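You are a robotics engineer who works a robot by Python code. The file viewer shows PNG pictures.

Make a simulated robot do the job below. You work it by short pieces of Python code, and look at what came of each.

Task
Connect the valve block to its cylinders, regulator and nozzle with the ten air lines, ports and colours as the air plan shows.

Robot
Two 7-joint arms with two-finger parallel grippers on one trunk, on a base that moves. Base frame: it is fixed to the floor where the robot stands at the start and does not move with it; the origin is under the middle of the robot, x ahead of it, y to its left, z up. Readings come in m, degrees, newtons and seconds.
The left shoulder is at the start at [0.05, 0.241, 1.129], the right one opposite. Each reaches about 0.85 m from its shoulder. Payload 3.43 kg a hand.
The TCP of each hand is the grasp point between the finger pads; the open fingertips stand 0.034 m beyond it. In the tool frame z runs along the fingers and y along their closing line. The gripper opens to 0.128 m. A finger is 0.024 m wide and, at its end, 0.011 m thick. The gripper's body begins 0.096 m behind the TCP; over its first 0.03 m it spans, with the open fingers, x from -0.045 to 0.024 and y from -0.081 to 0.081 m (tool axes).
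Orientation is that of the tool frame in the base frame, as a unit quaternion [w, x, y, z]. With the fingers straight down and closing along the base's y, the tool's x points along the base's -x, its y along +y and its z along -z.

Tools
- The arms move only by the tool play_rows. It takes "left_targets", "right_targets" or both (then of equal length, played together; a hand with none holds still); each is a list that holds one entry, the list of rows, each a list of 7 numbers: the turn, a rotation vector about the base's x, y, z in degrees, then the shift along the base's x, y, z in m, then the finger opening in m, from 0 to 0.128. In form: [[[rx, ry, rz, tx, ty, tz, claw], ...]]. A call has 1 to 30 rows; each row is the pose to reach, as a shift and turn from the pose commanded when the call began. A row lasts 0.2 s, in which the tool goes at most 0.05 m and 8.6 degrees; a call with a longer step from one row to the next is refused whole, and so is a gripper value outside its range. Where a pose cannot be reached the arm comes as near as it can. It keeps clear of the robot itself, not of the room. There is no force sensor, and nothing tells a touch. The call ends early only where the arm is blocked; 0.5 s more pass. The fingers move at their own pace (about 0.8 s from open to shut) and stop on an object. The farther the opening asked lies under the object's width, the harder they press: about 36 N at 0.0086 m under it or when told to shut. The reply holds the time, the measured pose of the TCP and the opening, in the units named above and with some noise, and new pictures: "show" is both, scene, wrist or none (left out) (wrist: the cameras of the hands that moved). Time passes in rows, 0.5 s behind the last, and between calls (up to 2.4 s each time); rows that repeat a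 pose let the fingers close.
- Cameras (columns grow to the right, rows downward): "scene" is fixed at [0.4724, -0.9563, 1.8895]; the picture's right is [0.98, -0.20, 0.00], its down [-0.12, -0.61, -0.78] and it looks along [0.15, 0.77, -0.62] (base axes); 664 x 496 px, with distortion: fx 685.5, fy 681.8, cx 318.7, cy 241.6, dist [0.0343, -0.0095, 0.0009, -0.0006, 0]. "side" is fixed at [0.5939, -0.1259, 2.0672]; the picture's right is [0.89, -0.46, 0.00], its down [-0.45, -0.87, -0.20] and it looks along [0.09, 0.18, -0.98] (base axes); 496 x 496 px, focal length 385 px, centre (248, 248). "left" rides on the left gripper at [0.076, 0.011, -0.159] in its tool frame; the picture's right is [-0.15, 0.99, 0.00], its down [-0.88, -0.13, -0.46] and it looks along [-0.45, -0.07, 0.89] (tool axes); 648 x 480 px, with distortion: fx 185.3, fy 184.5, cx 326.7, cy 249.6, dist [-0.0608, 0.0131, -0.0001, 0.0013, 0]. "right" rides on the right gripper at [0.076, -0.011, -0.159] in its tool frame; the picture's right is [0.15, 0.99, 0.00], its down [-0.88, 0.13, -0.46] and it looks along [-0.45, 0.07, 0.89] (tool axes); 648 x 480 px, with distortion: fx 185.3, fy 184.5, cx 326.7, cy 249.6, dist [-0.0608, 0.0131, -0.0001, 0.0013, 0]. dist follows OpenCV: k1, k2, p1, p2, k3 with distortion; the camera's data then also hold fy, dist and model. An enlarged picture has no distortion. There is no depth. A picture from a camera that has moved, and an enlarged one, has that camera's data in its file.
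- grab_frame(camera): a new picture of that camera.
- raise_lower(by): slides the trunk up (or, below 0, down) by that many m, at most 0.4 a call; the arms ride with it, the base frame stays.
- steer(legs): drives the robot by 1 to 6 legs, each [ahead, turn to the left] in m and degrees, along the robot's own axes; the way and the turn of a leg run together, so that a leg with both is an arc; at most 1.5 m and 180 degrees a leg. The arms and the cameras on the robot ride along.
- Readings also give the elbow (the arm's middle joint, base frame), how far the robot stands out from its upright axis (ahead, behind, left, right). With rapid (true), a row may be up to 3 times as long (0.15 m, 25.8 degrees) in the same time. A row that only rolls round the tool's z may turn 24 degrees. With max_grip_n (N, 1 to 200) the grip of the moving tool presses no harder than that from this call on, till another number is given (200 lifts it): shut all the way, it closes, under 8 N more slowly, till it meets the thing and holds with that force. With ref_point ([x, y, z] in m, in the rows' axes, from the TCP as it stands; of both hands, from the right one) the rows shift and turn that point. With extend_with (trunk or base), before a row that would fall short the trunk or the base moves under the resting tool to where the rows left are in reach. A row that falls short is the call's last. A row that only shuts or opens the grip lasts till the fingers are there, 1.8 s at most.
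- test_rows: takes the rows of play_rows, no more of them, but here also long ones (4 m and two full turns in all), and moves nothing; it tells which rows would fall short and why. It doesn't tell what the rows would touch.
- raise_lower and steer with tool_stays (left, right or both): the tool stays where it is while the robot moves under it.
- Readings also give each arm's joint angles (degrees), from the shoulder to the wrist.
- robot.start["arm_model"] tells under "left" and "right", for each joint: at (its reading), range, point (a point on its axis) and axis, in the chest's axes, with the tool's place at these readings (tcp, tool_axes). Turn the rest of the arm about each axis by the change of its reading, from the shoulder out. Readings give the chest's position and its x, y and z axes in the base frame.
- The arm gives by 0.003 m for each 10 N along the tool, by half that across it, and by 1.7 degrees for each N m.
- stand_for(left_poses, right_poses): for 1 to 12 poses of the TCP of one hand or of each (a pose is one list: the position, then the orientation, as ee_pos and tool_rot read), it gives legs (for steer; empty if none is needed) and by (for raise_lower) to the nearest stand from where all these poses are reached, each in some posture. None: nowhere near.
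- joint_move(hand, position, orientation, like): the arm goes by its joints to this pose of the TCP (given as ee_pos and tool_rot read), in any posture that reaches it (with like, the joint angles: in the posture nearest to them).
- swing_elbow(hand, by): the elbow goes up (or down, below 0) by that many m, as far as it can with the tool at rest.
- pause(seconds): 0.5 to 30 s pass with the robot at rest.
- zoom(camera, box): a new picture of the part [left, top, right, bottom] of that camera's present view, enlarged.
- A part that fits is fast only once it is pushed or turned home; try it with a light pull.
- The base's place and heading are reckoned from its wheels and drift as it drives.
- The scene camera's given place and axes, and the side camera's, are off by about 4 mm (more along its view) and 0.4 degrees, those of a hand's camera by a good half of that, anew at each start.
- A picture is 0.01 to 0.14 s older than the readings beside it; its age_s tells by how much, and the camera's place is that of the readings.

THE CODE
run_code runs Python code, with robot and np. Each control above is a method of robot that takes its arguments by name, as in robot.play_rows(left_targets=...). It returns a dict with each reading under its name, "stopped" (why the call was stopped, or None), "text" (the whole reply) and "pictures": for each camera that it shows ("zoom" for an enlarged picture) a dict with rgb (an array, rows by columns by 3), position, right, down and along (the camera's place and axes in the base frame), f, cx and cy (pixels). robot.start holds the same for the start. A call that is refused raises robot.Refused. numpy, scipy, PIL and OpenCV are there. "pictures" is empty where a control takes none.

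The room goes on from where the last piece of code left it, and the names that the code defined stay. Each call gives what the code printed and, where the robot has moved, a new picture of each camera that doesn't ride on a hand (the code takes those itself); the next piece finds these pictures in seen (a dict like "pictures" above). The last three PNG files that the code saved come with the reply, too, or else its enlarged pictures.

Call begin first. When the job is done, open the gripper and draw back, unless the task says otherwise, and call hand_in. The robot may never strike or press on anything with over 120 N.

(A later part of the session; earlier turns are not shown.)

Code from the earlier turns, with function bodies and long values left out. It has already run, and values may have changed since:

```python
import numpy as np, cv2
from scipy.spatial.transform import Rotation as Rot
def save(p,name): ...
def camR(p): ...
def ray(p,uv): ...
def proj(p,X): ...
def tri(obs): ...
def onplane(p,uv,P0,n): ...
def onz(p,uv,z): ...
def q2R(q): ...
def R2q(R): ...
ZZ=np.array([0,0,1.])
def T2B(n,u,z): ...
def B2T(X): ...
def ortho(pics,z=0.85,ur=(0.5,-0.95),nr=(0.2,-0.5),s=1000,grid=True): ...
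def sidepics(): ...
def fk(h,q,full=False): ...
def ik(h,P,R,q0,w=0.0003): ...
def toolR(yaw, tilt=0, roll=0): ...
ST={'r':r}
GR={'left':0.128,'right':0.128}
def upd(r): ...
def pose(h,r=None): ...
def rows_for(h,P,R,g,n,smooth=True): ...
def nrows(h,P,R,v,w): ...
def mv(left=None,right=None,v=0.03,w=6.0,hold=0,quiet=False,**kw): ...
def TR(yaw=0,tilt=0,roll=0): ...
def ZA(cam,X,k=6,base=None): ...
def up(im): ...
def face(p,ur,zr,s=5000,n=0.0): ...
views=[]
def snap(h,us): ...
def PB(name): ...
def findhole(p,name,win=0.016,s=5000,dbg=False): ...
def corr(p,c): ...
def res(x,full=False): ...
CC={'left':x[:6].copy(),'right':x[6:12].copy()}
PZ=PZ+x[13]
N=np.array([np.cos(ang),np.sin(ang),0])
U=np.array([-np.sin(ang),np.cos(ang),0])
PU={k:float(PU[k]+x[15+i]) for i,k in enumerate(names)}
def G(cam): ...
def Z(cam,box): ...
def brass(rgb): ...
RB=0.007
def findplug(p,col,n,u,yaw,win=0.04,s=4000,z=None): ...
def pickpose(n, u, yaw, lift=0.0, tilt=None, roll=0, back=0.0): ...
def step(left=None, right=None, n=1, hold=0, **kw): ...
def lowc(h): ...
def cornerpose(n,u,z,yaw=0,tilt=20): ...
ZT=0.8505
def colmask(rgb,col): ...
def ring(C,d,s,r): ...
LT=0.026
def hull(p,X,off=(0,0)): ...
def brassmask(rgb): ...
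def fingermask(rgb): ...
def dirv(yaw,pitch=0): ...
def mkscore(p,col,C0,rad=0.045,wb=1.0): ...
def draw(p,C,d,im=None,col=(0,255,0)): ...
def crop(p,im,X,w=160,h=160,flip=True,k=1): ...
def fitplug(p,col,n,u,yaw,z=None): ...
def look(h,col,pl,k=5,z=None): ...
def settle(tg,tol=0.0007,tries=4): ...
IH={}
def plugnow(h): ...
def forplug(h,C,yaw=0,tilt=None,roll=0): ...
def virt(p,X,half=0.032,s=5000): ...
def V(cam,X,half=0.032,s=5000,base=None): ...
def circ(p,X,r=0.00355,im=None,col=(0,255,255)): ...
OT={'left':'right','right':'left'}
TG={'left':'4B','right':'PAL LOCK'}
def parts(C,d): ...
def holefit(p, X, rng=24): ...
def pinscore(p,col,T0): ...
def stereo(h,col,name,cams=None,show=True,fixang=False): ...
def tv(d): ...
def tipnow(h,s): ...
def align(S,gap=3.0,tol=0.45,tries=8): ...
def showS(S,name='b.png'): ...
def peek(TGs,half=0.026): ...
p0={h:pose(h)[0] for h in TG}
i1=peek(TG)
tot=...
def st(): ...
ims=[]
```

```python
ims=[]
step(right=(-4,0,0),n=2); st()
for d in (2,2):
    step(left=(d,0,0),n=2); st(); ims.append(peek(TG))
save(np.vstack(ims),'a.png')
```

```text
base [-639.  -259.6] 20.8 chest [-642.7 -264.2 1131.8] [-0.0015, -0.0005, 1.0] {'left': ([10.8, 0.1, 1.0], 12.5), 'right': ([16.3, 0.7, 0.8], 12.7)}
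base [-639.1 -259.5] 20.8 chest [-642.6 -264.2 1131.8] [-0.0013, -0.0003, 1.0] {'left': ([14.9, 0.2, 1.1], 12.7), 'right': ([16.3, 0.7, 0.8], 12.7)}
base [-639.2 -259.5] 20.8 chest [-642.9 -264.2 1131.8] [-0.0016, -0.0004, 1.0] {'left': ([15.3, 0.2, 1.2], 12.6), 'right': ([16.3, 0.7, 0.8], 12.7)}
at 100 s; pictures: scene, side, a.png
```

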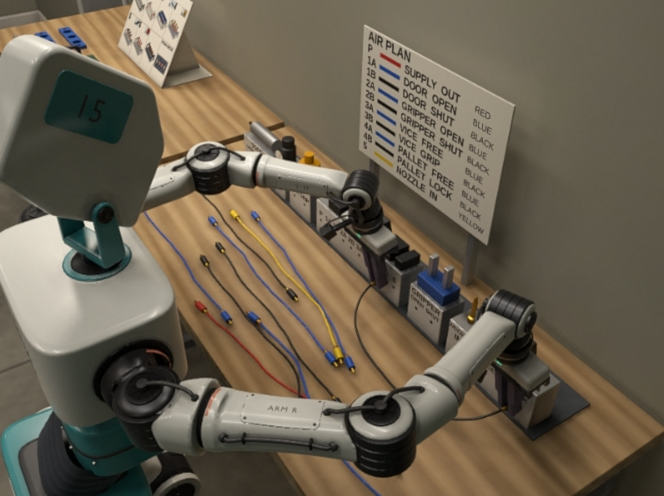

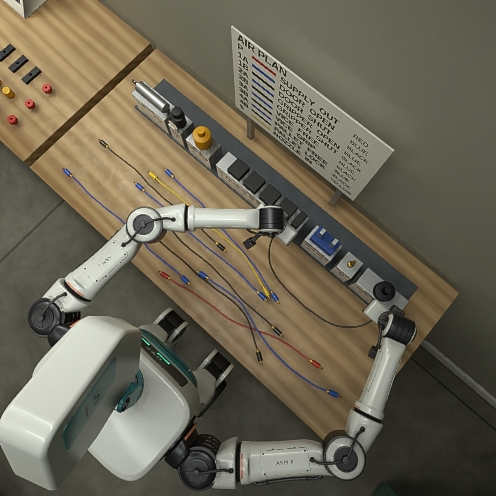

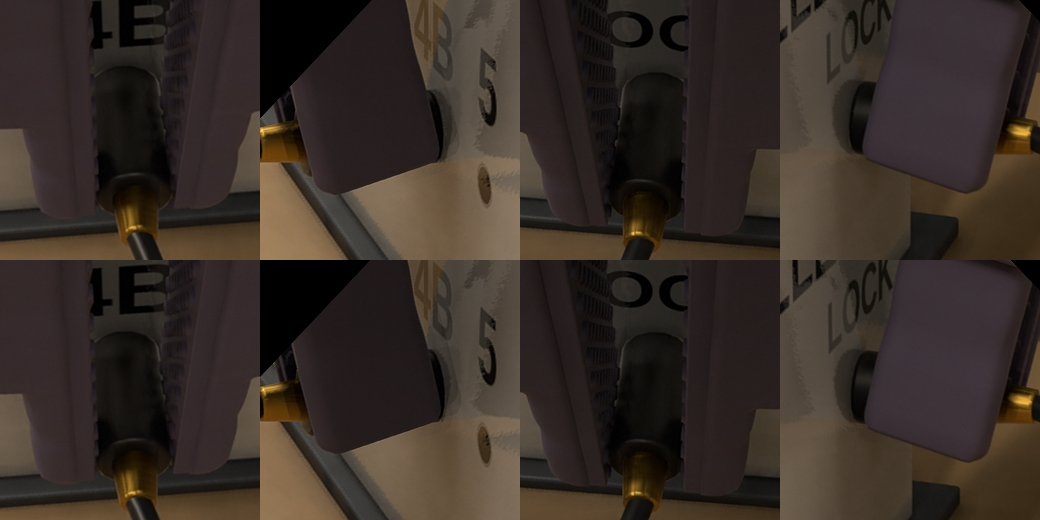

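```python
step(left=(-8,0,0),right=(-4,0,0),n=3); st(); i1=peek(TG)
step(left=(3,0,0),right=(3,0,0),n=2); st()
def grip(hold=2,**g):
    for h in g: GR[h]=g[h]
    return step(**{h:(0,0,0) for h in g},hold=hold)
grip(left=0.022,right=0.022); print(ST['r']['left_gripper_width'],ST['r']['right_gripper_width'])
step(left=(-12,0,50),right=(-12,0,50),n=5)
i2=peek(TG); save(np.vstack([i1,i2]),'a.png')
step(left=(-50,0,50),right=(-50,0,50),n=4)
a=G('left'); b=G('right')
save(np.hstack([up(a['rgb']),up(b['rgb'])]),'b.png')
```

```text
base [-638.9 -259.6] 20.8 chest [-640.4 -262.5 1130.2] [0.0007, 0.0002, 1.0] {'left': ([14.7, 0.4, 0.7], 13.7), 'right': ([16.1, 0.7, 0.5], 13.2)}
base [-639.2 -259.5] 20.8 chest [-641.7 -264.3 1131.7] [-0.0005, -0.0001, 1.0] {'left': ([14.8, 0.4, 0.8], 13.3), 'right': ([16.2, 0.7, 0.6], 13.1)}
0.0213 0.0214
at 105 s; pictures: scene, side, a.png, b.png
```

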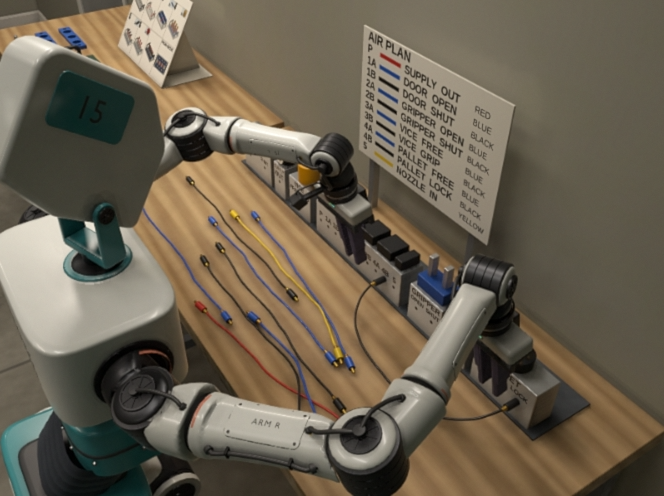

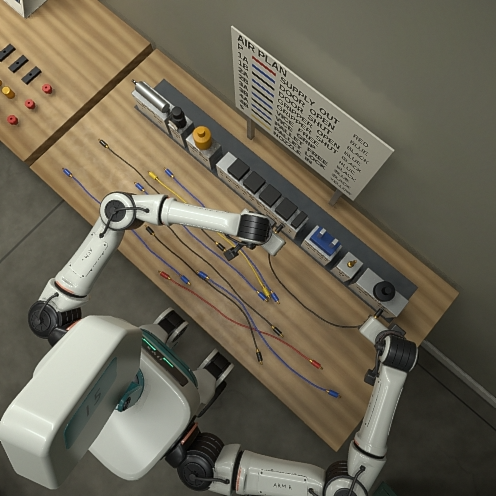

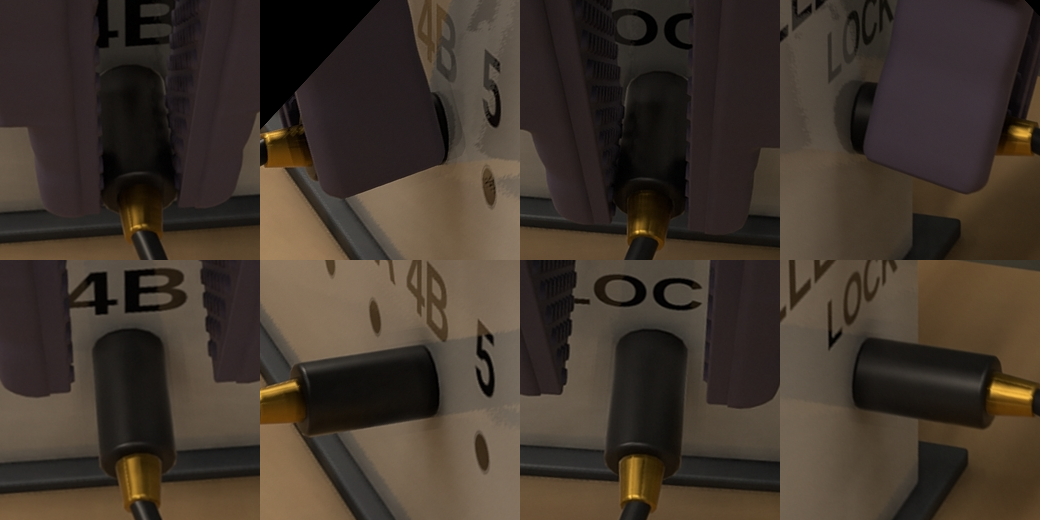

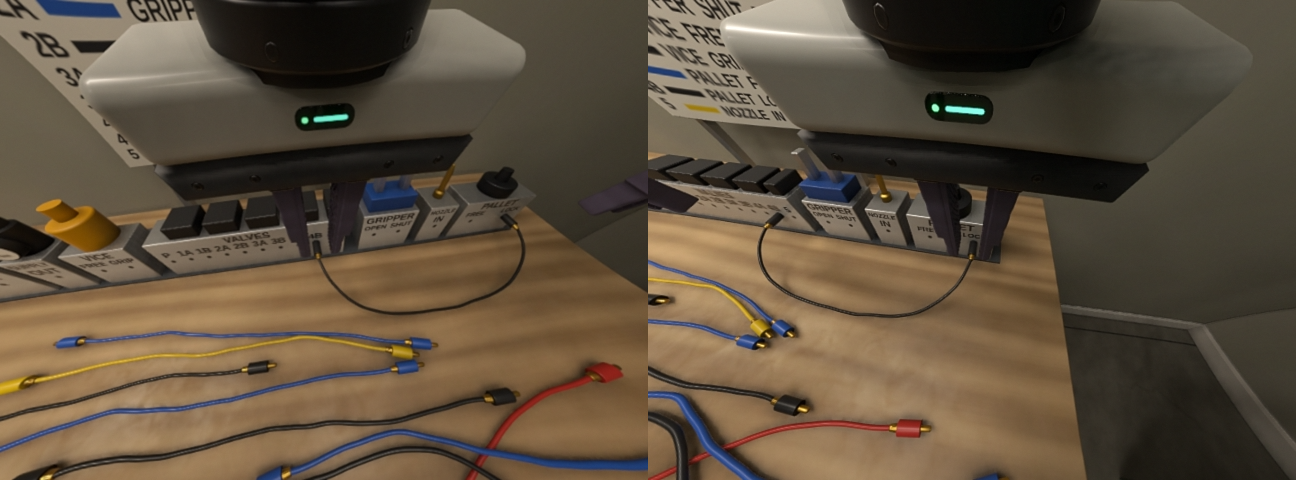

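```python
src13=r'''
CMD={h:list(pose(h)) for h in GR}
def sync(gain=1.0,hs=None):
    for h in hs or GR:
        P,R=pose(h); CMD[h][0]=CMD[h][0]+gain*(P-CMD[h][0])
        CMD[h][1]=Rot.from_rotvec(gain*Rot.from_matrix(R@CMD[h][1].T).as_rotvec()).as_matrix()@CMD[h][1]
def play(rows,free=True,**kw):
    r=upd(robot.play_rows(show='none',**{h+'_targets':[v] for h,v in rows.items()},**kw))
    for h,v in rows.items():
        CMD[h][0]=CMD[h][0]+np.array(v[-1][3:6]); CMD[h][1]=Rot.from_rotvec(v[-1][:3],degrees=True).as_matrix()@CMD[h][1]
    if r['stopped']:
        print('STOPPED',r['stopped']); sync(1.0,list(rows)); raise RuntimeError('stopped')
    if free:
        for h in rows:
            e=tv(pose(h)[0]-CMD[h][0]); ea=np.degrees(Rot.from_matrix(pose(h)[1]@CMD[h][1].T).magnitude())
            if np.linalg.norm(e)>5 or ea>2:
                print('OFF',h,np.round(e,1),round(ea,1),r[h+'_joint angles'],r['text'][:300]); sync(1.0,list(rows)); raise RuntimeError('off')
        sync(0.25,list(rows))
    return r
def mv(left=None,right=None,v=0.03,w=6.0,hold=0,quiet=True,free=True,**kw):
    tg={h:t for h,t in (('left',left),('right',right)) if t is not None}; D={}; n=1
    for h,t in tg.items():
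        if len(t)>2 and t[2] is not None: GR[h]=t[2]
        dp=np.zeros(3) if t[0] is None else t[0]-CMD[h][0]; rv=np.zeros(3) if t[1] is None else Rot.from_matrix(t[1]@CMD[h][1].T).as_rotvec(degrees=True)
        D[h]=np.r_[rv,dp]; n=max(n,int(np.ceil(max(np.linalg.norm(dp)/v,np.linalg.norm(rv)/w))))
    n=min(n,30-hold); s=np.arange(1,n+1)/n
    if n>3: s=0.5*s+0.25*(1-np.cos(np.pi*s))
    s=np.r_[s,np.ones(hold)]
    r=play({h:[[float(x) for x in np.r_[D[h]*k,GR[h]]] for k in s] for h in tg},free=free,**kw)
    if not quiet:
        for h in tg: print(h,'T',B2T(CMD[h][0]),'err',np.round(tv(pose(h)[0]-CMD[h][0]),1),'w',r[h+'_gripper_width'],'q',np.round(r[h+'_joint angles']).astype(int))
    return r
def step(left=None,right=None,n=1,hold=0,free=False,**kw):
    rows={}
    for h,d in (('left',left),('right',right)):
        if d is None: continue
        dp=(d[0]*N+d[1]*U+d[2]*ZZ)/1000
        v=[[0.,0.,0.]+[float(t) for t in dp*(i+1)/n]+[GR[h]] for i in range(n)]; rows[h]=v+[v[-1]]*hold
    return play(rows,free=free,**kw)
def lag(h): return np.round(tv(pose(h)[0]-CMD[h][0]),1)
# camera mounts in the tool frame, averaged over the calibration views
MT={}
for h in GR:
    Ts=[(ps[1].T@(corr(p,CC[h])['position']-ps[0]),ps[1].T@camR(corr(p,CC[h]))) for hh,p,ps in views if hh==h]
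    MT[h]=(np.mean([t[0] for t in Ts],0),Rot.from_matrix(np.array([t[1] for t in Ts])).mean().as_matrix())
def oncmd(p,h):
    q=dict(p); P,R=CMD[h]; q['position']=P+R@MT[h][0]; q['right'],q['down'],q['along']=(R@MT[h][1]).T; return q
def G(cam):
    p=robot.grab_frame(camera=cam)['pictures'][cam]
    return oncmd(p,cam) if cam in CC else p
def Z(cam,box):
    p=robot.zoom(camera=cam,box=[float(b) for b in box])['pictures']['zoom']
    return oncmd(p,cam) if cam in CC else p
def plugnow(h):
    P,R=CMD[h]; return P+R@IH[h][0],R@IH[h][1]
def handmap(ur=(0.5,-0.8),nr=(0.02,-0.42),s=1000):
    mid=(B2T(CMD['left'][0])[1]+B2T(CMD['right'][0])[1])/2; out=[]
    for h in GR:
        ps=[G(h)]+[Z(h,[x,y,x+260,y+192]) for x in (0,388,194) for y in (0,130)]
        out.append(ortho(ps,z=ZT+0.005,ur=ur,nr=nr,s=s))
    k=int((ur[0]-mid)*s); im=out[0]; im[:,max(k,0):]=out[1][:,max(k,0):]; return im
'''
exec(src13); open('h13.py','w').write(src13); print(MT)
mv(left=(T2B(-0.12,0.08,1.06),TR(0,8),0.03),right=(T2B(-0.12,-0.42,1.06),TR(0,8),0.03),quiet=False)
save(handmap(),'a.png')
```

```text
{'left': (array([ 0.0814,  0.0101, -0.1638]), array([[-0.1486, -0.8788, -0.4534],
       [ 0.9889, -0.1323, -0.0675],
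       [-0.0007, -0.4584,  0.8888]])), 'right': (array([ 0.0768, -0.0117, -0.1566]), array([[ 0.1512, -0.8764, -0.4572],
       [ 0.9885,  0.1339,  0.0702],
       [-0.0003, -0.4625,  0.8866]]))}
left T [-0.1197  0.0796  1.0601] err [ 1.  -1.2  0.2] w 0.0297 q [ 114   53  -94   84  -82   99 -150]
right T [-0.1201 -0.4203  1.0599] err [-0.4 -0.8 -0.2] w 0.0296 q [ 115   32  -96   86  -76   94 -126]
at 108 s; pictures: scene, side, a.png
```

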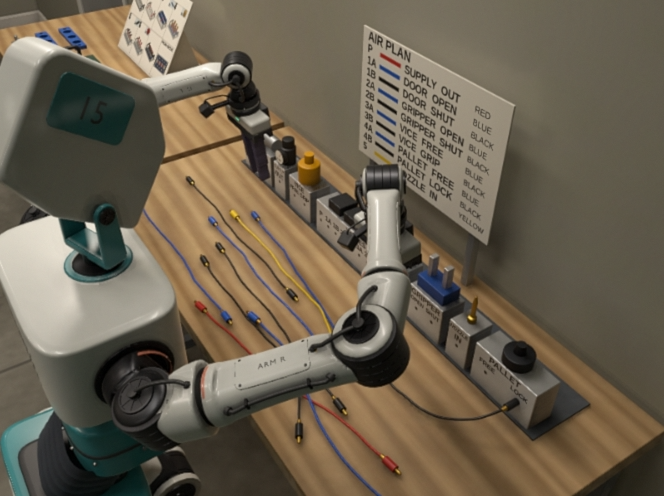

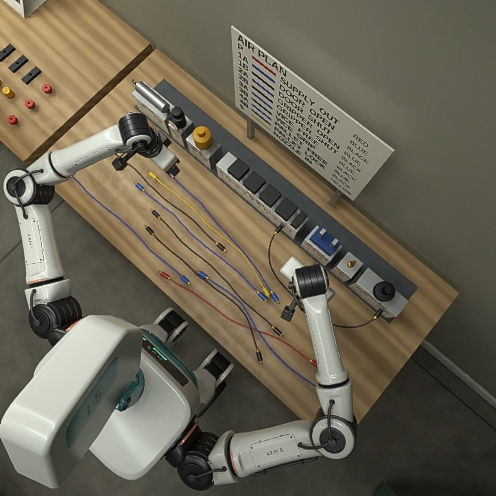

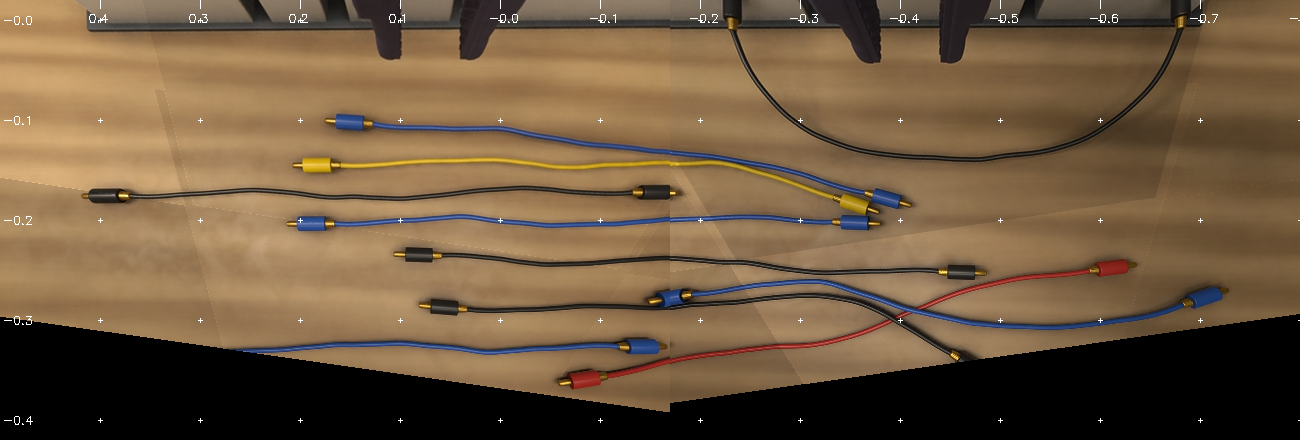

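```python
src14=r'''
def hover(PL,w=0.026,lift=0.025,back={},via=0.10,roll={}):
    mv(**{h:(*pickpose(*PL[h],lift=via,back=back.get(h,0),roll=roll.get(h,0)),w) for h in PL})
    mv(**{h:pickpose(*PL[h],lift=lift,back=back.get(h,0),roll=roll.get(h,0)) for h in PL},v=0.025)
def footprint(p,im,tg,w):
    P,R=tg
    for s in(-1,1):
        c=np.array([P+R@np.array([a*0.012,s*(w/2+b),0.034]) for a,b in((-1,0),(1,0),(1,0.0105),(-1,0.0105))]); c[:,2]=ZT+0.003
        cv2.polylines(im,[hull(p,c)],True,(255,0,255),1,cv2.LINE_AA,4)
    return im
def looks(PL,col,back={},z={}):
    out={}; ims=[]
    for h in PL:
        zz=z.get(h,ZT+RB); p=ZA(h,T2B(PL[h][0],PL[h][1],zz),5); f,s=fitplug(p,col,*PL[h][:3],z=zz); C=T2B(f[0],f[1],zz)
        print(h,'plug',np.round(f,4),'score %.2f'%s); out[h]=tuple(float(t) for t in f)
        ims.append(crop(p,footprint(p,draw(p,C,dirv(f[2])),pickpose(*f,back=back.get(h,0)),GR[h]),C))
    return out,np.hstack(ims)
def take(PL,col,back={},lift=0.0006,roll={},fit=True):
    mv(**{h:pickpose(*PL[h],lift=0.016,back=back.get(h,0),roll=roll.get(h,0)) for h in PL},v=0.01)
    mv(**{h:pickpose(*PL[h],lift=lift,back=back.get(h,0),roll=roll.get(h,0)) for h in PL},v=0.006,free=False)
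    print('down lag',{h:lag(h).tolist() for h in PL})
    grip(hold=3,**{h:0.0 for h in PL}); ims=[]
    for h in PL:
        P,R=CMD[h]; C=T2B(PL[h][0],PL[h][1],ZT+RB); p=ZA(h,C,6); s=0; g=PL[h]
        if fit: g,s=fitplug(p,col,*PL[h])
        C=T2B(g[0],g[1],ZT+RB); d=R.T@dirv(g[2]); d[1]=0
        IH[h]=((R.T@(C-P))*np.array([1,0,1]),d/np.linalg.norm(d)); print(h,'w',ST['r'][h+'_gripper_width'],'IH',np.round(R.T@(C-P)*1e3,1),'score %.2f'%s)
        ims.append(crop(p,draw(p,C,dirv(g[2])),C))
    return np.hstack(ims)
def putdown(tg,w=0.026,v=0.015):
    mv(**{h:forplug(h,T2B(t[0],t[1],ZT+RB+0.001),t[2]) for h,t in tg.items()},v=v,free=False)
    grip(**{h:w for h in tg}); step(**{h:(0,0,25) for h in tg},n=2,free=True)
'''
exec(src14); open('h14.py','w').write(src14)
PL={'right':(-0.178,-0.386,-107)}; bk={'right':-0.015}
hover(PL,back=bk); PL,im=looks(PL,'B',back=bk); save(im,'a.png')
```

```text
right plug [  -0.1804   -0.388  -106.0965] score 0.84
at 114 s; pictures: scene, side, a.png
```

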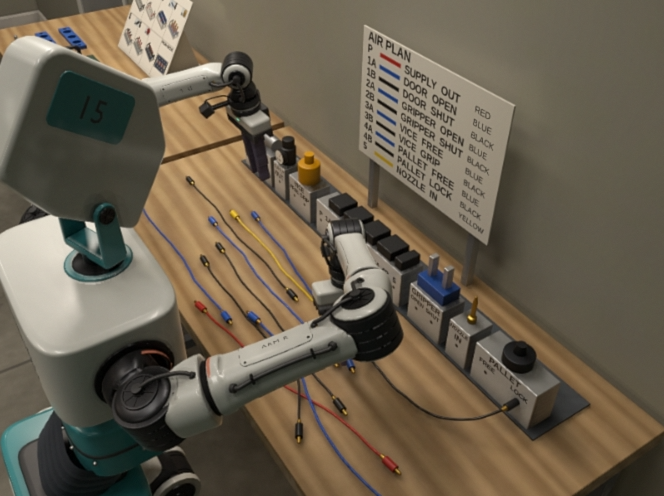

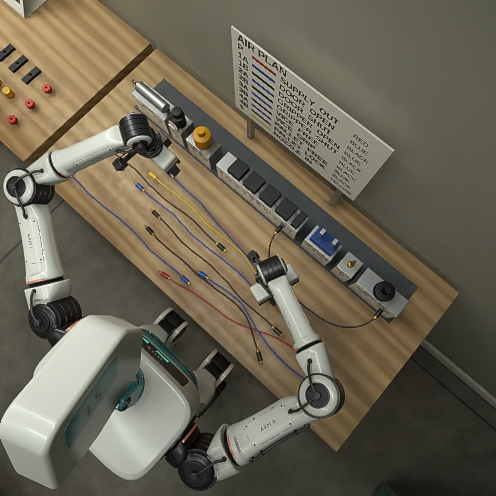

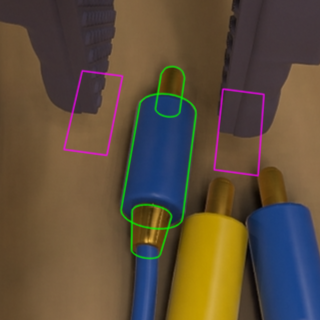

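```python
bk={'right':-0.017}
i1=take(PL,'B',back=bk)
mv(right=forplug('right',T2B(-0.182,-0.41,ZT+RB+0.008),-100),v=0.01,free=False)
putdown({'right':(-0.18,-0.44,-92)})
PL={'left':(-0.104,0.098,90),'right':(-0.18,-0.44,-92)}
mv(left=(*pickpose(*PL['left'],lift=0.12),0.026))
hover(PL,via=0.04); PL,im=looks(PL,'B'); save(np.hstack([i1,im]),'a.png')
```

```text
down lag {'right': [0.9, 0.2, 1.1]}
right w 0.0136 IH [15.7 -0.6 26.6] score 0.80
left plug [-0.1064  0.0958 85.7217] score 0.81
right plug [ -0.1826  -0.44   -95.9252] score 0.77
at 126 s; pictures: scene, side, a.png
```

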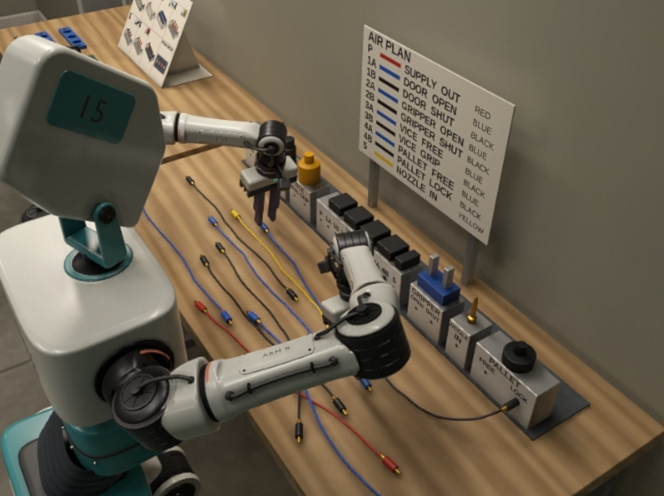

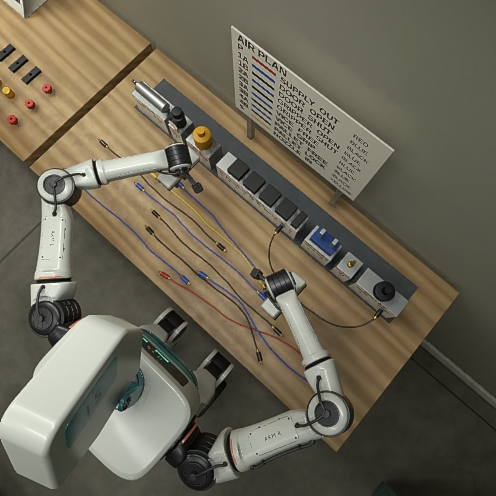

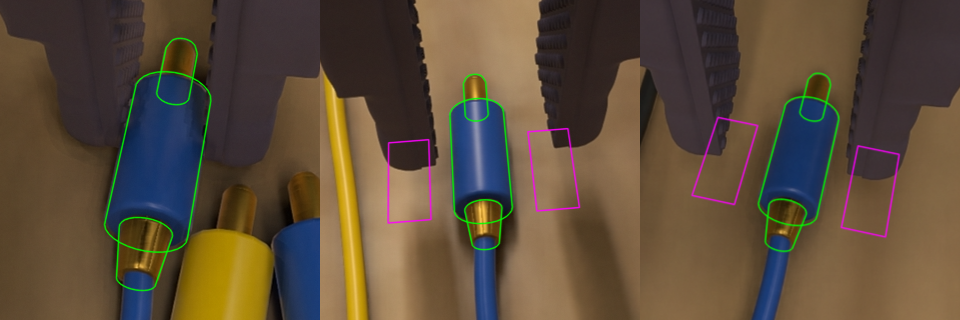

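```python
src15=r'''
def carry(TG,zc=1.03,nmid=-0.10,down=True):
    cur={h:B2T(plugnow(h)[0]) for h in TG}; yaw={h:np.degrees(np.arctan2(plugnow(h)[1]@U,plugnow(h)[1]@N)) for h in TG}
    sg={'left':1,'right':-1}; mid0=(cur['left'][1]+cur['right'][1])/2; sp0=cur['left'][1]-cur['right'][1]
    mid1=(PU[TG['left']]+PU[TG['right']])/2; sp1=PU[TG['left']]-PU[TG['right']]
    mv(**{h:forplug(h,T2B(cur[h][0],mid0+sg[h]*min(sp0,0.525)/2,0.90),yaw[h]) for h in TG},v=0.015)
    mv(**{h:forplug(h,T2B(0.7*cur[h][0]+0.3*nmid,mid0+sg[h]*min(sp0,0.50)/2,0.98),0.85*yaw[h]) for h in TG},v=0.02,w=4)
    mv(**{h:forplug(h,T2B(0.25*cur[h][0]+0.75*nmid,0.3*mid0+0.7*mid1+sg[h]*max(0.42,sp1+0.03)/2,zc),sg[h]*40) for h in TG},v=0.022,w=4.5)
    mv(**{h:forplug(h,T2B(-0.055,PU[TG[h]],zc),0) for h in TG},v=0.02,w=4.5,hold=2)
    if down: lower(TG)
def lower(TG):
    mv(**{h:forplug(h,T2B(-0.05,PU[TG[h]],PZ+0.03),0) for h in TG},v=0.015)
    mv(**{h:forplug(h,PB(TG[h])-N*(LT+0.008),0) for h in TG},v=0.008,quiet=False)
def aim(TG,col,gap=3.0,tol=0.5,tries=4,cams={}):
    S={}; todo=list(TG)
    for i in range(tries):
        mvs={}
        for h in todo:
            S[h]=stereo(h,col,TG[h],cams=cams.get(h)); e=S[h]['e']+np.array([gap,0,0])
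            if np.abs(e[1:]).max()>6 or abs(e[0])>9: showS(S); raise RuntimeError('big offset')
            if np.hypot(e[1],e[2])>tol or abs(e[0])>1.0: mvs[h]=-e
        todo=list(mvs)
        if not mvs or i==tries-1: break
        step(**mvs,n=2)
    showS(S); return S
'''
exec(src15); open('h15.py','w').write(src15)
i1=take(PL,'B'); save(i1,'a.png')
TG={'left':'4A','right':'PAL FREE'}
carry(TG,down=False)
```

```text
down lag {'left': [0.8, 0.6, 1.4], 'right': [0.6, -1.0, -0.7]}
left w 0.0136 IH [-1.3 -0.  30.5] score 0.72
right w 0.0135 IH [-2.8 -0.7 30.9] score 0.69
at 136 s; pictures: scene, side, a.png
```

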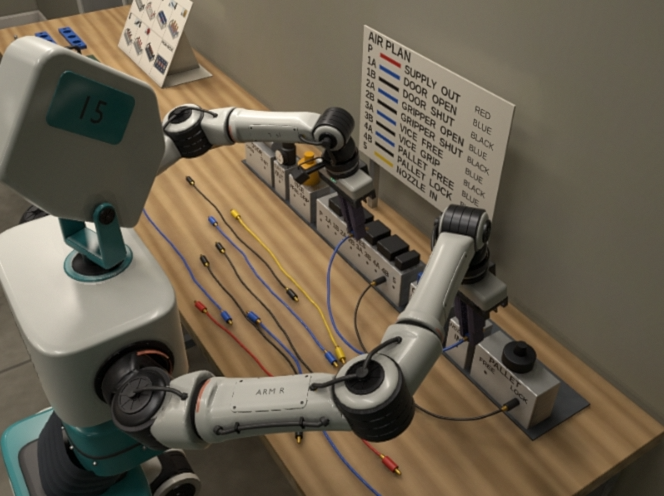

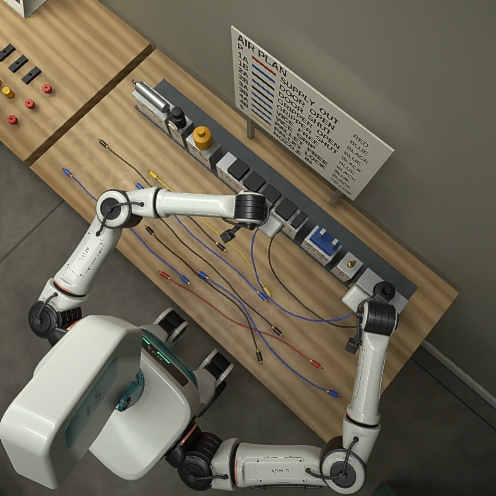

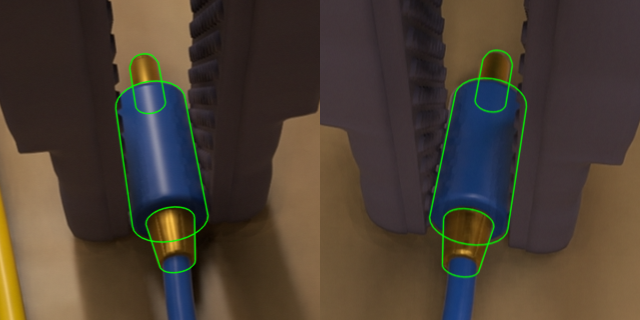

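```python
lower(TG)
S=aim(TG,'B')
```

```text
left T [-0.0422 -0.227   0.929 ] err [-0.1 -0.1  0.6] w 0.0136 q [  97    9  -97   64  -92   80 -124]
right T [-0.0436 -0.571   0.9284] err [ 0.3  0.2 -1.1] w 0.0135 q [ 103   45 -105   78  -87   75 -148]
left 4A tip-hole n,u,z [-8.  -0.8 -1.3] yaw,pitch [ 0.1 -1.6] dv [-0.  -0.8 -1.6] sc [1.15, 0.25] holes [(1.0, [-1.1, -0.5]), (0.82, [-0.6, -1.0])]
right PAL FREE tip-hole n,u,z [-7.1 -0.2 -1.7] yaw,pitch [-0.  -2.3] dv [ 0.8 -0.3 -1.3] sc [1.14, 0.81] holes [(0.99, [0.1, 0.6]), (0.97, [0.5, -1.2])]
left 4A tip-hole n,u,z [-3.5  0.4 -0.2] yaw,pitch [0.1 0.1] dv [-0.5 -0.4 -1.7] sc [1.12, 0.43] holes [(0.91, [-0.8, -1.4]), (0.85, [0.3, -0.8])]
right PAL FREE tip-hole n,u,z [-3.3  0.4  0.4] yaw,pitch [ 0.1 -1. ] dv [ 0.5  0.1 -0.9] sc [1.14, 0.81] holes [(0.84, [0.5, 0.3]), (0.96, [0.5, -1.5])]
right PAL FREE tip-hole n,u,z [-3.4  0.1  0.6] yaw,pitch [-0.  -1.1] dv [ 0.1  0.2 -0.3] sc [1.15, 0.81] holes [(0.83, [0.7, 0.4]), (0.95, [0.6, -1.7])]
right PAL FREE tip-hole n,u,z [-2.7 -0.8 -0.3] yaw,pitch [-0. -1.] dv [ 0.4 -0.5 -0.6] sc [1.14, 0.81] holes [(0.84, [-0.2, 0.4]), (0.96, [0.8, -1.7])]
at 142 s; pictures: scene, side, b.png
```

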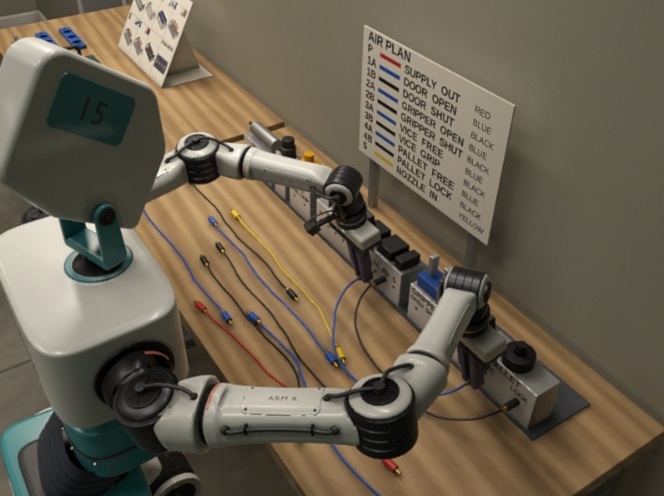

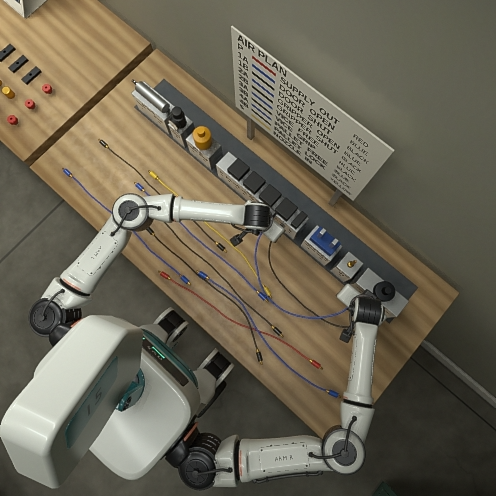

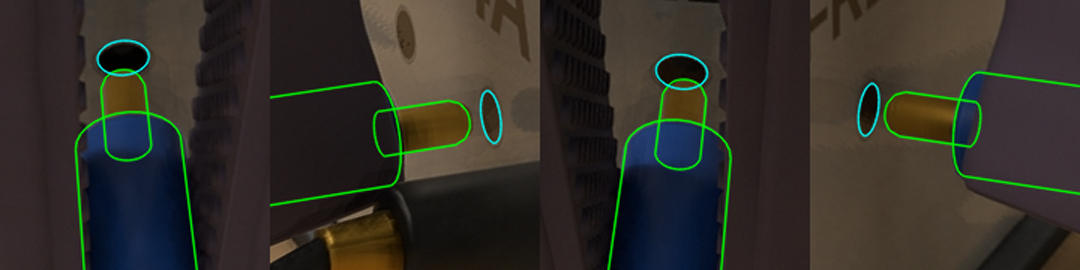

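```python
src16=r'''
def enter(S,depth=3.5):
    step(**{h:(0,-0.6*s['e'][1],-0.6*s['e'][2]) for h,s in S.items()})
    step(**{h:(depth-s['e'][0],0,0) for h,s in S.items()},n=4); print('entered, lag',{h:lag(h).tolist() for h in S})
def home(hs,depth=3.5,over=5.5):
    for h in hs:
        step(**{h:(12-depth,0,0)},n=4); l1=lag(h)
        step(**{h:(over,0,0)},n=4,hold=1); l2=lag(h)
        step(**{h:(-over,0,0)},n=2); print(h,'lag at 12',l1,'pushed',l2,'eased',lag(h),'w',ST['r'][h+'_gripper_width'])
def pulltest(TG,d=2.0):
    step(**{h:(-d,0,0) for h in TG},n=2); print('pull lag',{h:lag(h).tolist() for h in TG}); im=peek(TG)
    step(**{h:(d+0.5,0,0) for h in TG},n=2); return im
def letgo(TG,w=0.021):
    grip(hold=3,**{h:w for h in TG}); print('open',[ST['r'][h+'_gripper_width'] for h in TG])
    step(**{h:(-12,0,50) for h in TG},n=5,free=True); im=peek(TG)
    step(**{h:(-50,0,40) for h in TG},n=3,free=True); return im
'''
exec(src16); open('h16.py','w').write(src16)
enter(S); i1=peek(TG); save(i1,'a.png')
```

```text
entered, lag {'left': [-0.8, -0.9, -0.4], 'right': [-0.6, -0.2, -0.2]}
at 143 s; pictures: scene, side, a.png
```

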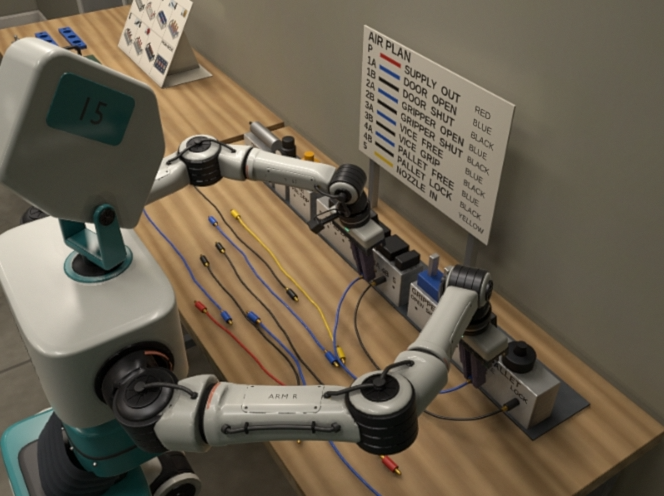

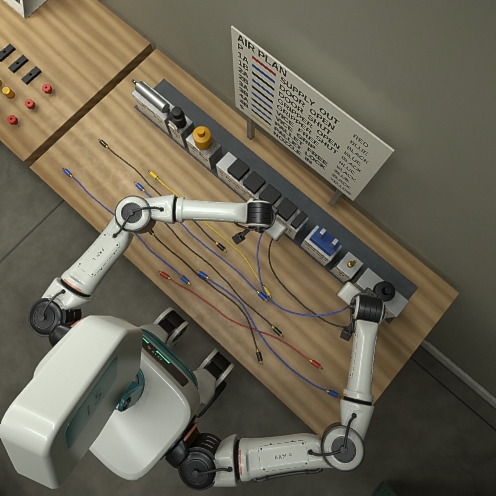

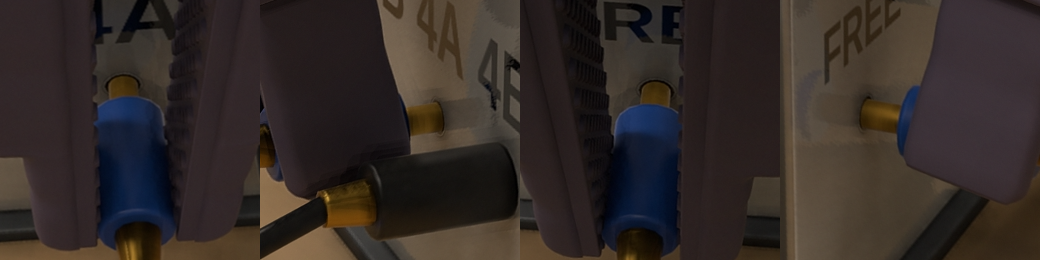

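```python
home(['right','left']); i1=pulltest(TG); save(i1,'a.png')
```

```text
right lag at 12 [-4.7  0.2  1.6] pushed [-3.9 -0.6  0.1] eased [ 1.2 -0.6 -0.3] w 0.0135
left lag at 12 [-2.1 -1.1 -0. ] pushed [-6.1 -0.1  0.6] eased [-0.9 -0.   0.3] w 0.0135
pull lag {'left': [1.0, 0.1, 0.2], 'right': [1.8, 0.5, -0.7]}
at 150 s; pictures: scene, side, a.png
```

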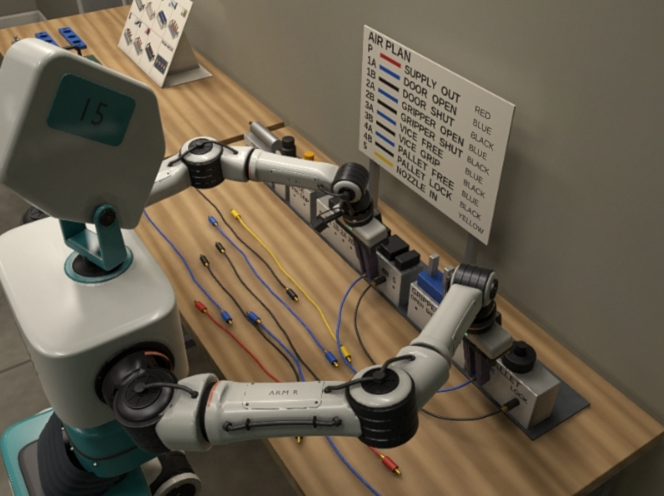

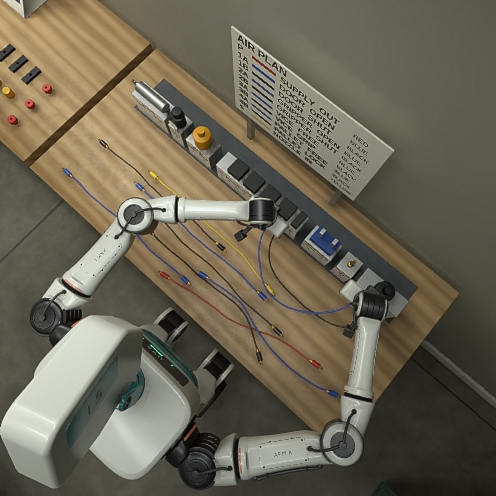

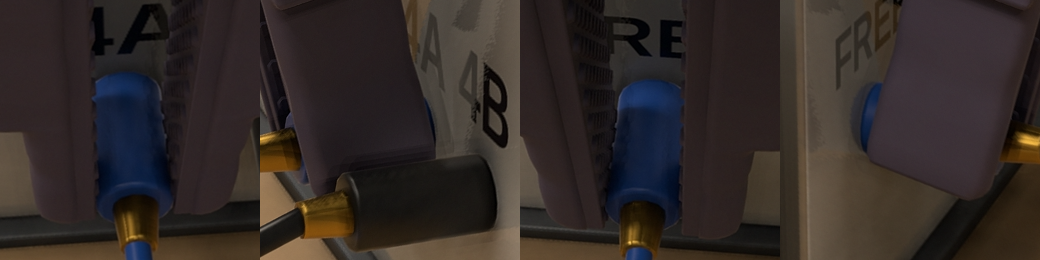

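```python
i1=letgo(TG); save(i1,'a.png')
def mapnow(ul=0.08,ur_=-0.42,n=-0.12):
    mv(left=(T2B(n,ul,1.06),TR(0,8),0.03),right=(T2B(n,ur_,1.06),TR(0,8),0.03))
    save(handmap(),'m.png')
mapnow()
```

```text
open [0.0203, 0.0205]
at 156 s; pictures: scene, side, a.png, m.png
```

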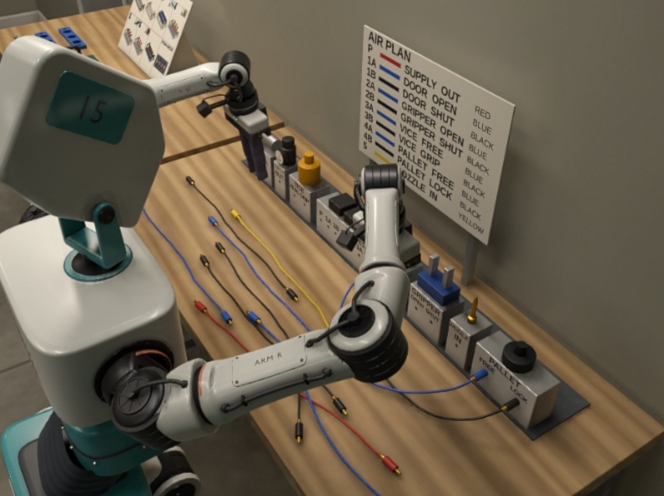

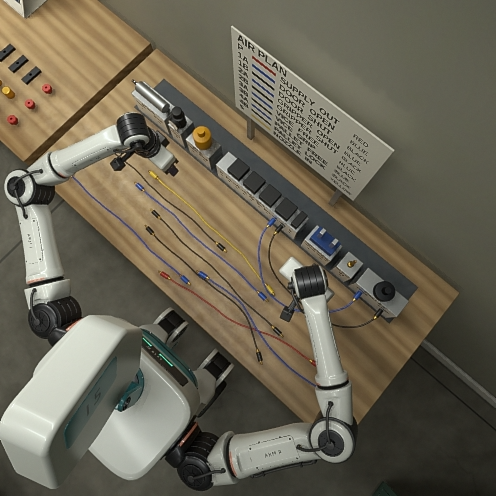

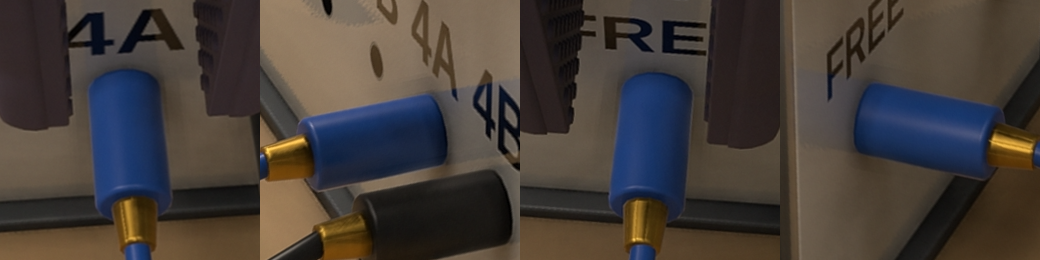

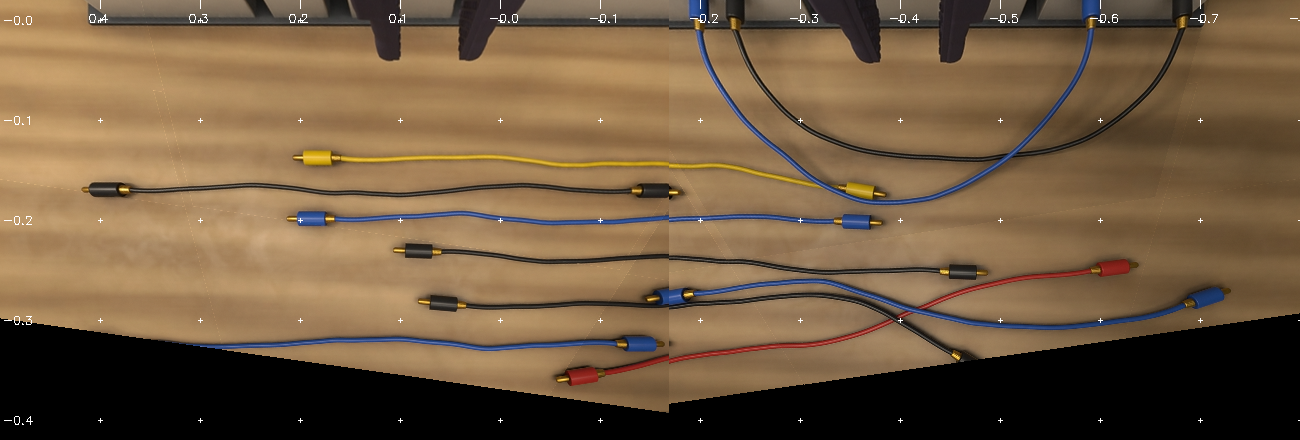

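```python
BK={'left':0.002,'right':0.0}
PL={'left':(-0.14,0.183,90)}
hover(PL,back=BK); PL,im=looks(PL,'Y',back=BK)
save(im,'a.png')
```

```text
left plug [-0.1394  0.1834 90.3089] score 0.35
at 161 s; pictures: scene, side, a.png
```

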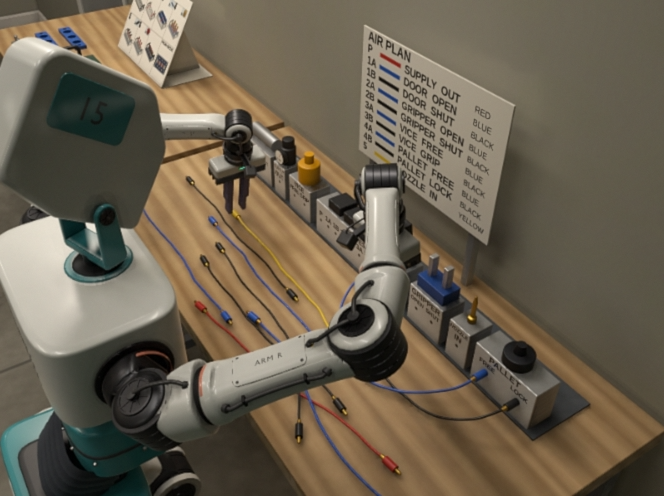

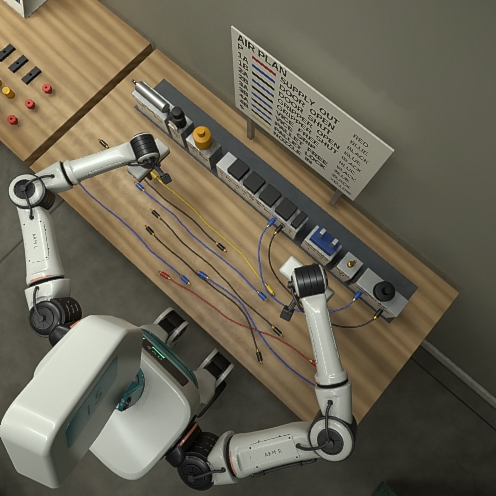

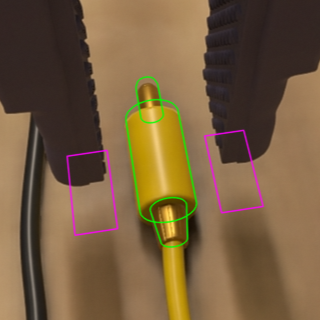

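```python
p=ZA('left',T2B(PL['left'][0],PL['left'][1],ZT+RB),5); c=crop(p,p['rgb'],T2B(PL['left'][0],PL['left'][1],ZT+RB))
for nm,(x_,y_) in dict(b1=(140,150),b2=(160,160),b3=(178,170),b4=(152,118),pin=(149,95),pin2=(144,98),cone=(166,225),wood=(200,270),wood2=(150,40)).items(): print(nm,c[y_-1:y_+2,x_-1:x_+2].reshape(-1,3).mean(0).round())
f=cv2.GaussianBlur(c.astype(np.float32),(0,0),1.0); r_,g_,b_=f[...,0],f[...,1],f[...,2]
vis=lambda a,lo,hi:cv2.applyColorMap((np.clip((a-lo)/(hi-lo),0,1)*255).astype(np.uint8),cv2.COLORMAP_JET)[...,::-1]
save(np.hstack([c,vis(g_/r_,0.6,0.9),vis(b_/r_,0,0.6),vis((g_-b_)/(r_-b_+1),0.4,0.9)]),'a.png')
```

```text
b1 [166. 131.   1.]
b2 [205. 172. 101.]
b3 [158. 123.   8.]
b4 [212. 178. 104.]
pin [175. 130.  49.]
pin2 [119.  83.  25.]
cone [184. 137.  48.]
wood [125. 100.  74.]
wood2 [142. 112.  79.]
at 161 s; pictures: a.png
```

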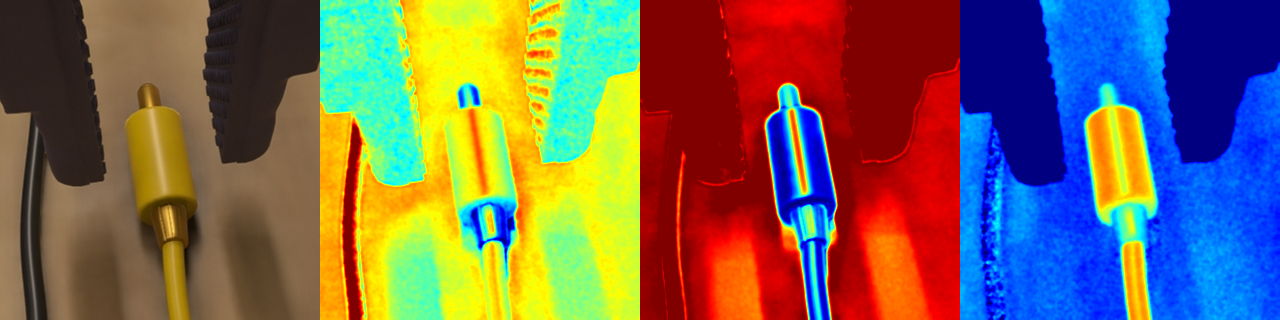

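```python
_cm=colmask
def colmask(rgb,col):
    if col!='Y': return _cm(rgb,col)
    r,g,b=[cv2.GaussianBlur(rgb[...,i].astype(np.float32),(0,0),1.0) for i in range(3)]
    return ((g-b)>0.675*(r-b+1))&(r-b>0.35*r)&(r>30)
PL,im=looks(PL,'Y',back=BK)
i1=take(PL,'Y',back=BK)
mv(left=forplug('left',T2B(-0.135,0.20,ZT+RB+0.008),90),v=0.008,free=False)
mv(left=forplug('left',T2B(-0.125,0.295,ZT+RB+0.008),90),v=0.008,quiet=False)
mv(right=(T2B(-0.12,-0.30,1.04),TR(0,8)))
p=Z('right',[160,40,490,285]); save(ortho([G('right'),p],z=ZT+0.005,ur=(-0.1,-0.5),nr=(0.0,-0.28),s=1500),'b.png')
save(np.hstack([im,i1]),'a.png')
```

```text
left plug [-0.1397  0.1818 90.2196] score 0.78
down lag {'left': [0.8, -0.5, 1.4]}
left w 0.0132 IH [-4.3 -0.1 31.2] score 0.44
left T [-0.1251  0.2838  0.8947] err [-0.2  0.3 -0.6] w 0.0132 q [  97   60 -103   66  -97   87  -84]
at 170 s; pictures: scene, side, b.png, a.png
```

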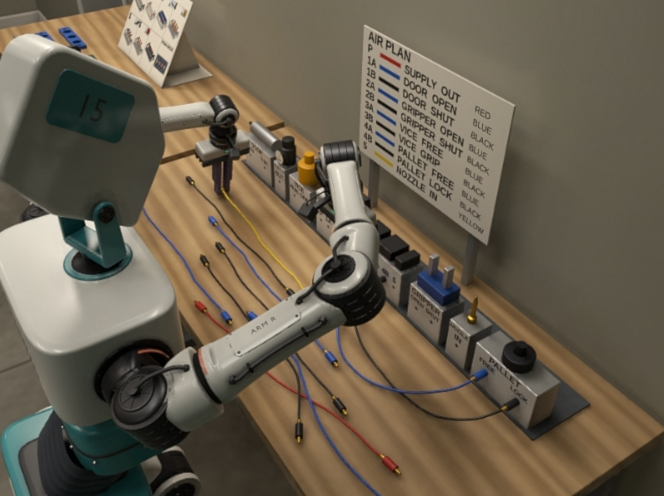

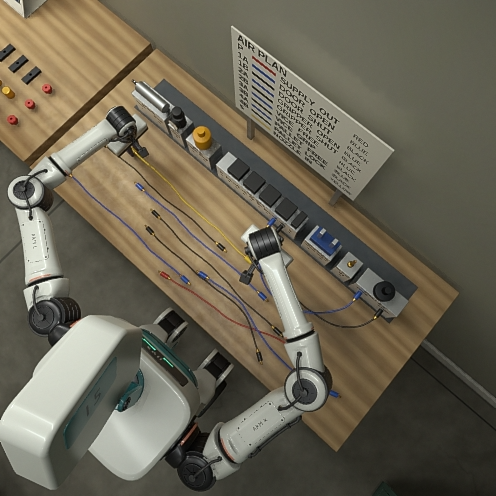

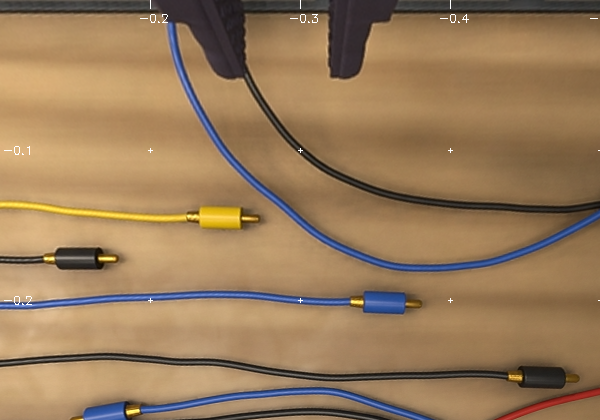

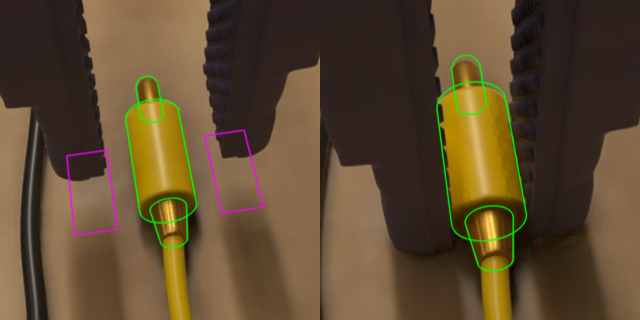

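```python
PL={'right':(-0.145,-0.247,-92)}
hover(PL,w=0.024); PL,im=looks(PL,'Y'); save(im,'a.png')
def testto(tg):
    args={}
    for h,t in tg.items():
        dp=t[0]-CMD[h][0]; rv=Rot.from_matrix(t[1]@CMD[h][1].T).as_rotvec(degrees=True)
        args[h+'_targets']=[[[float(x) for x in np.r_[rv*k,dp*k+np.array([0,0,0.1])*np.sin(np.pi*k),0.014]] for k in np.linspace(0.1,1,10)]]
    print(robot.test_rows(**args)['text'])
TG={'left':'5','right':'NOZZLE'}
testto({h:forplug(h,PB(TG[h])-N*0.014) for h in TG})
```

```text
right plug [ -0.1462  -0.2488 -91.8299] score 0.85
every row is in reach
at 174 s; pictures: scene, side, a.png
```

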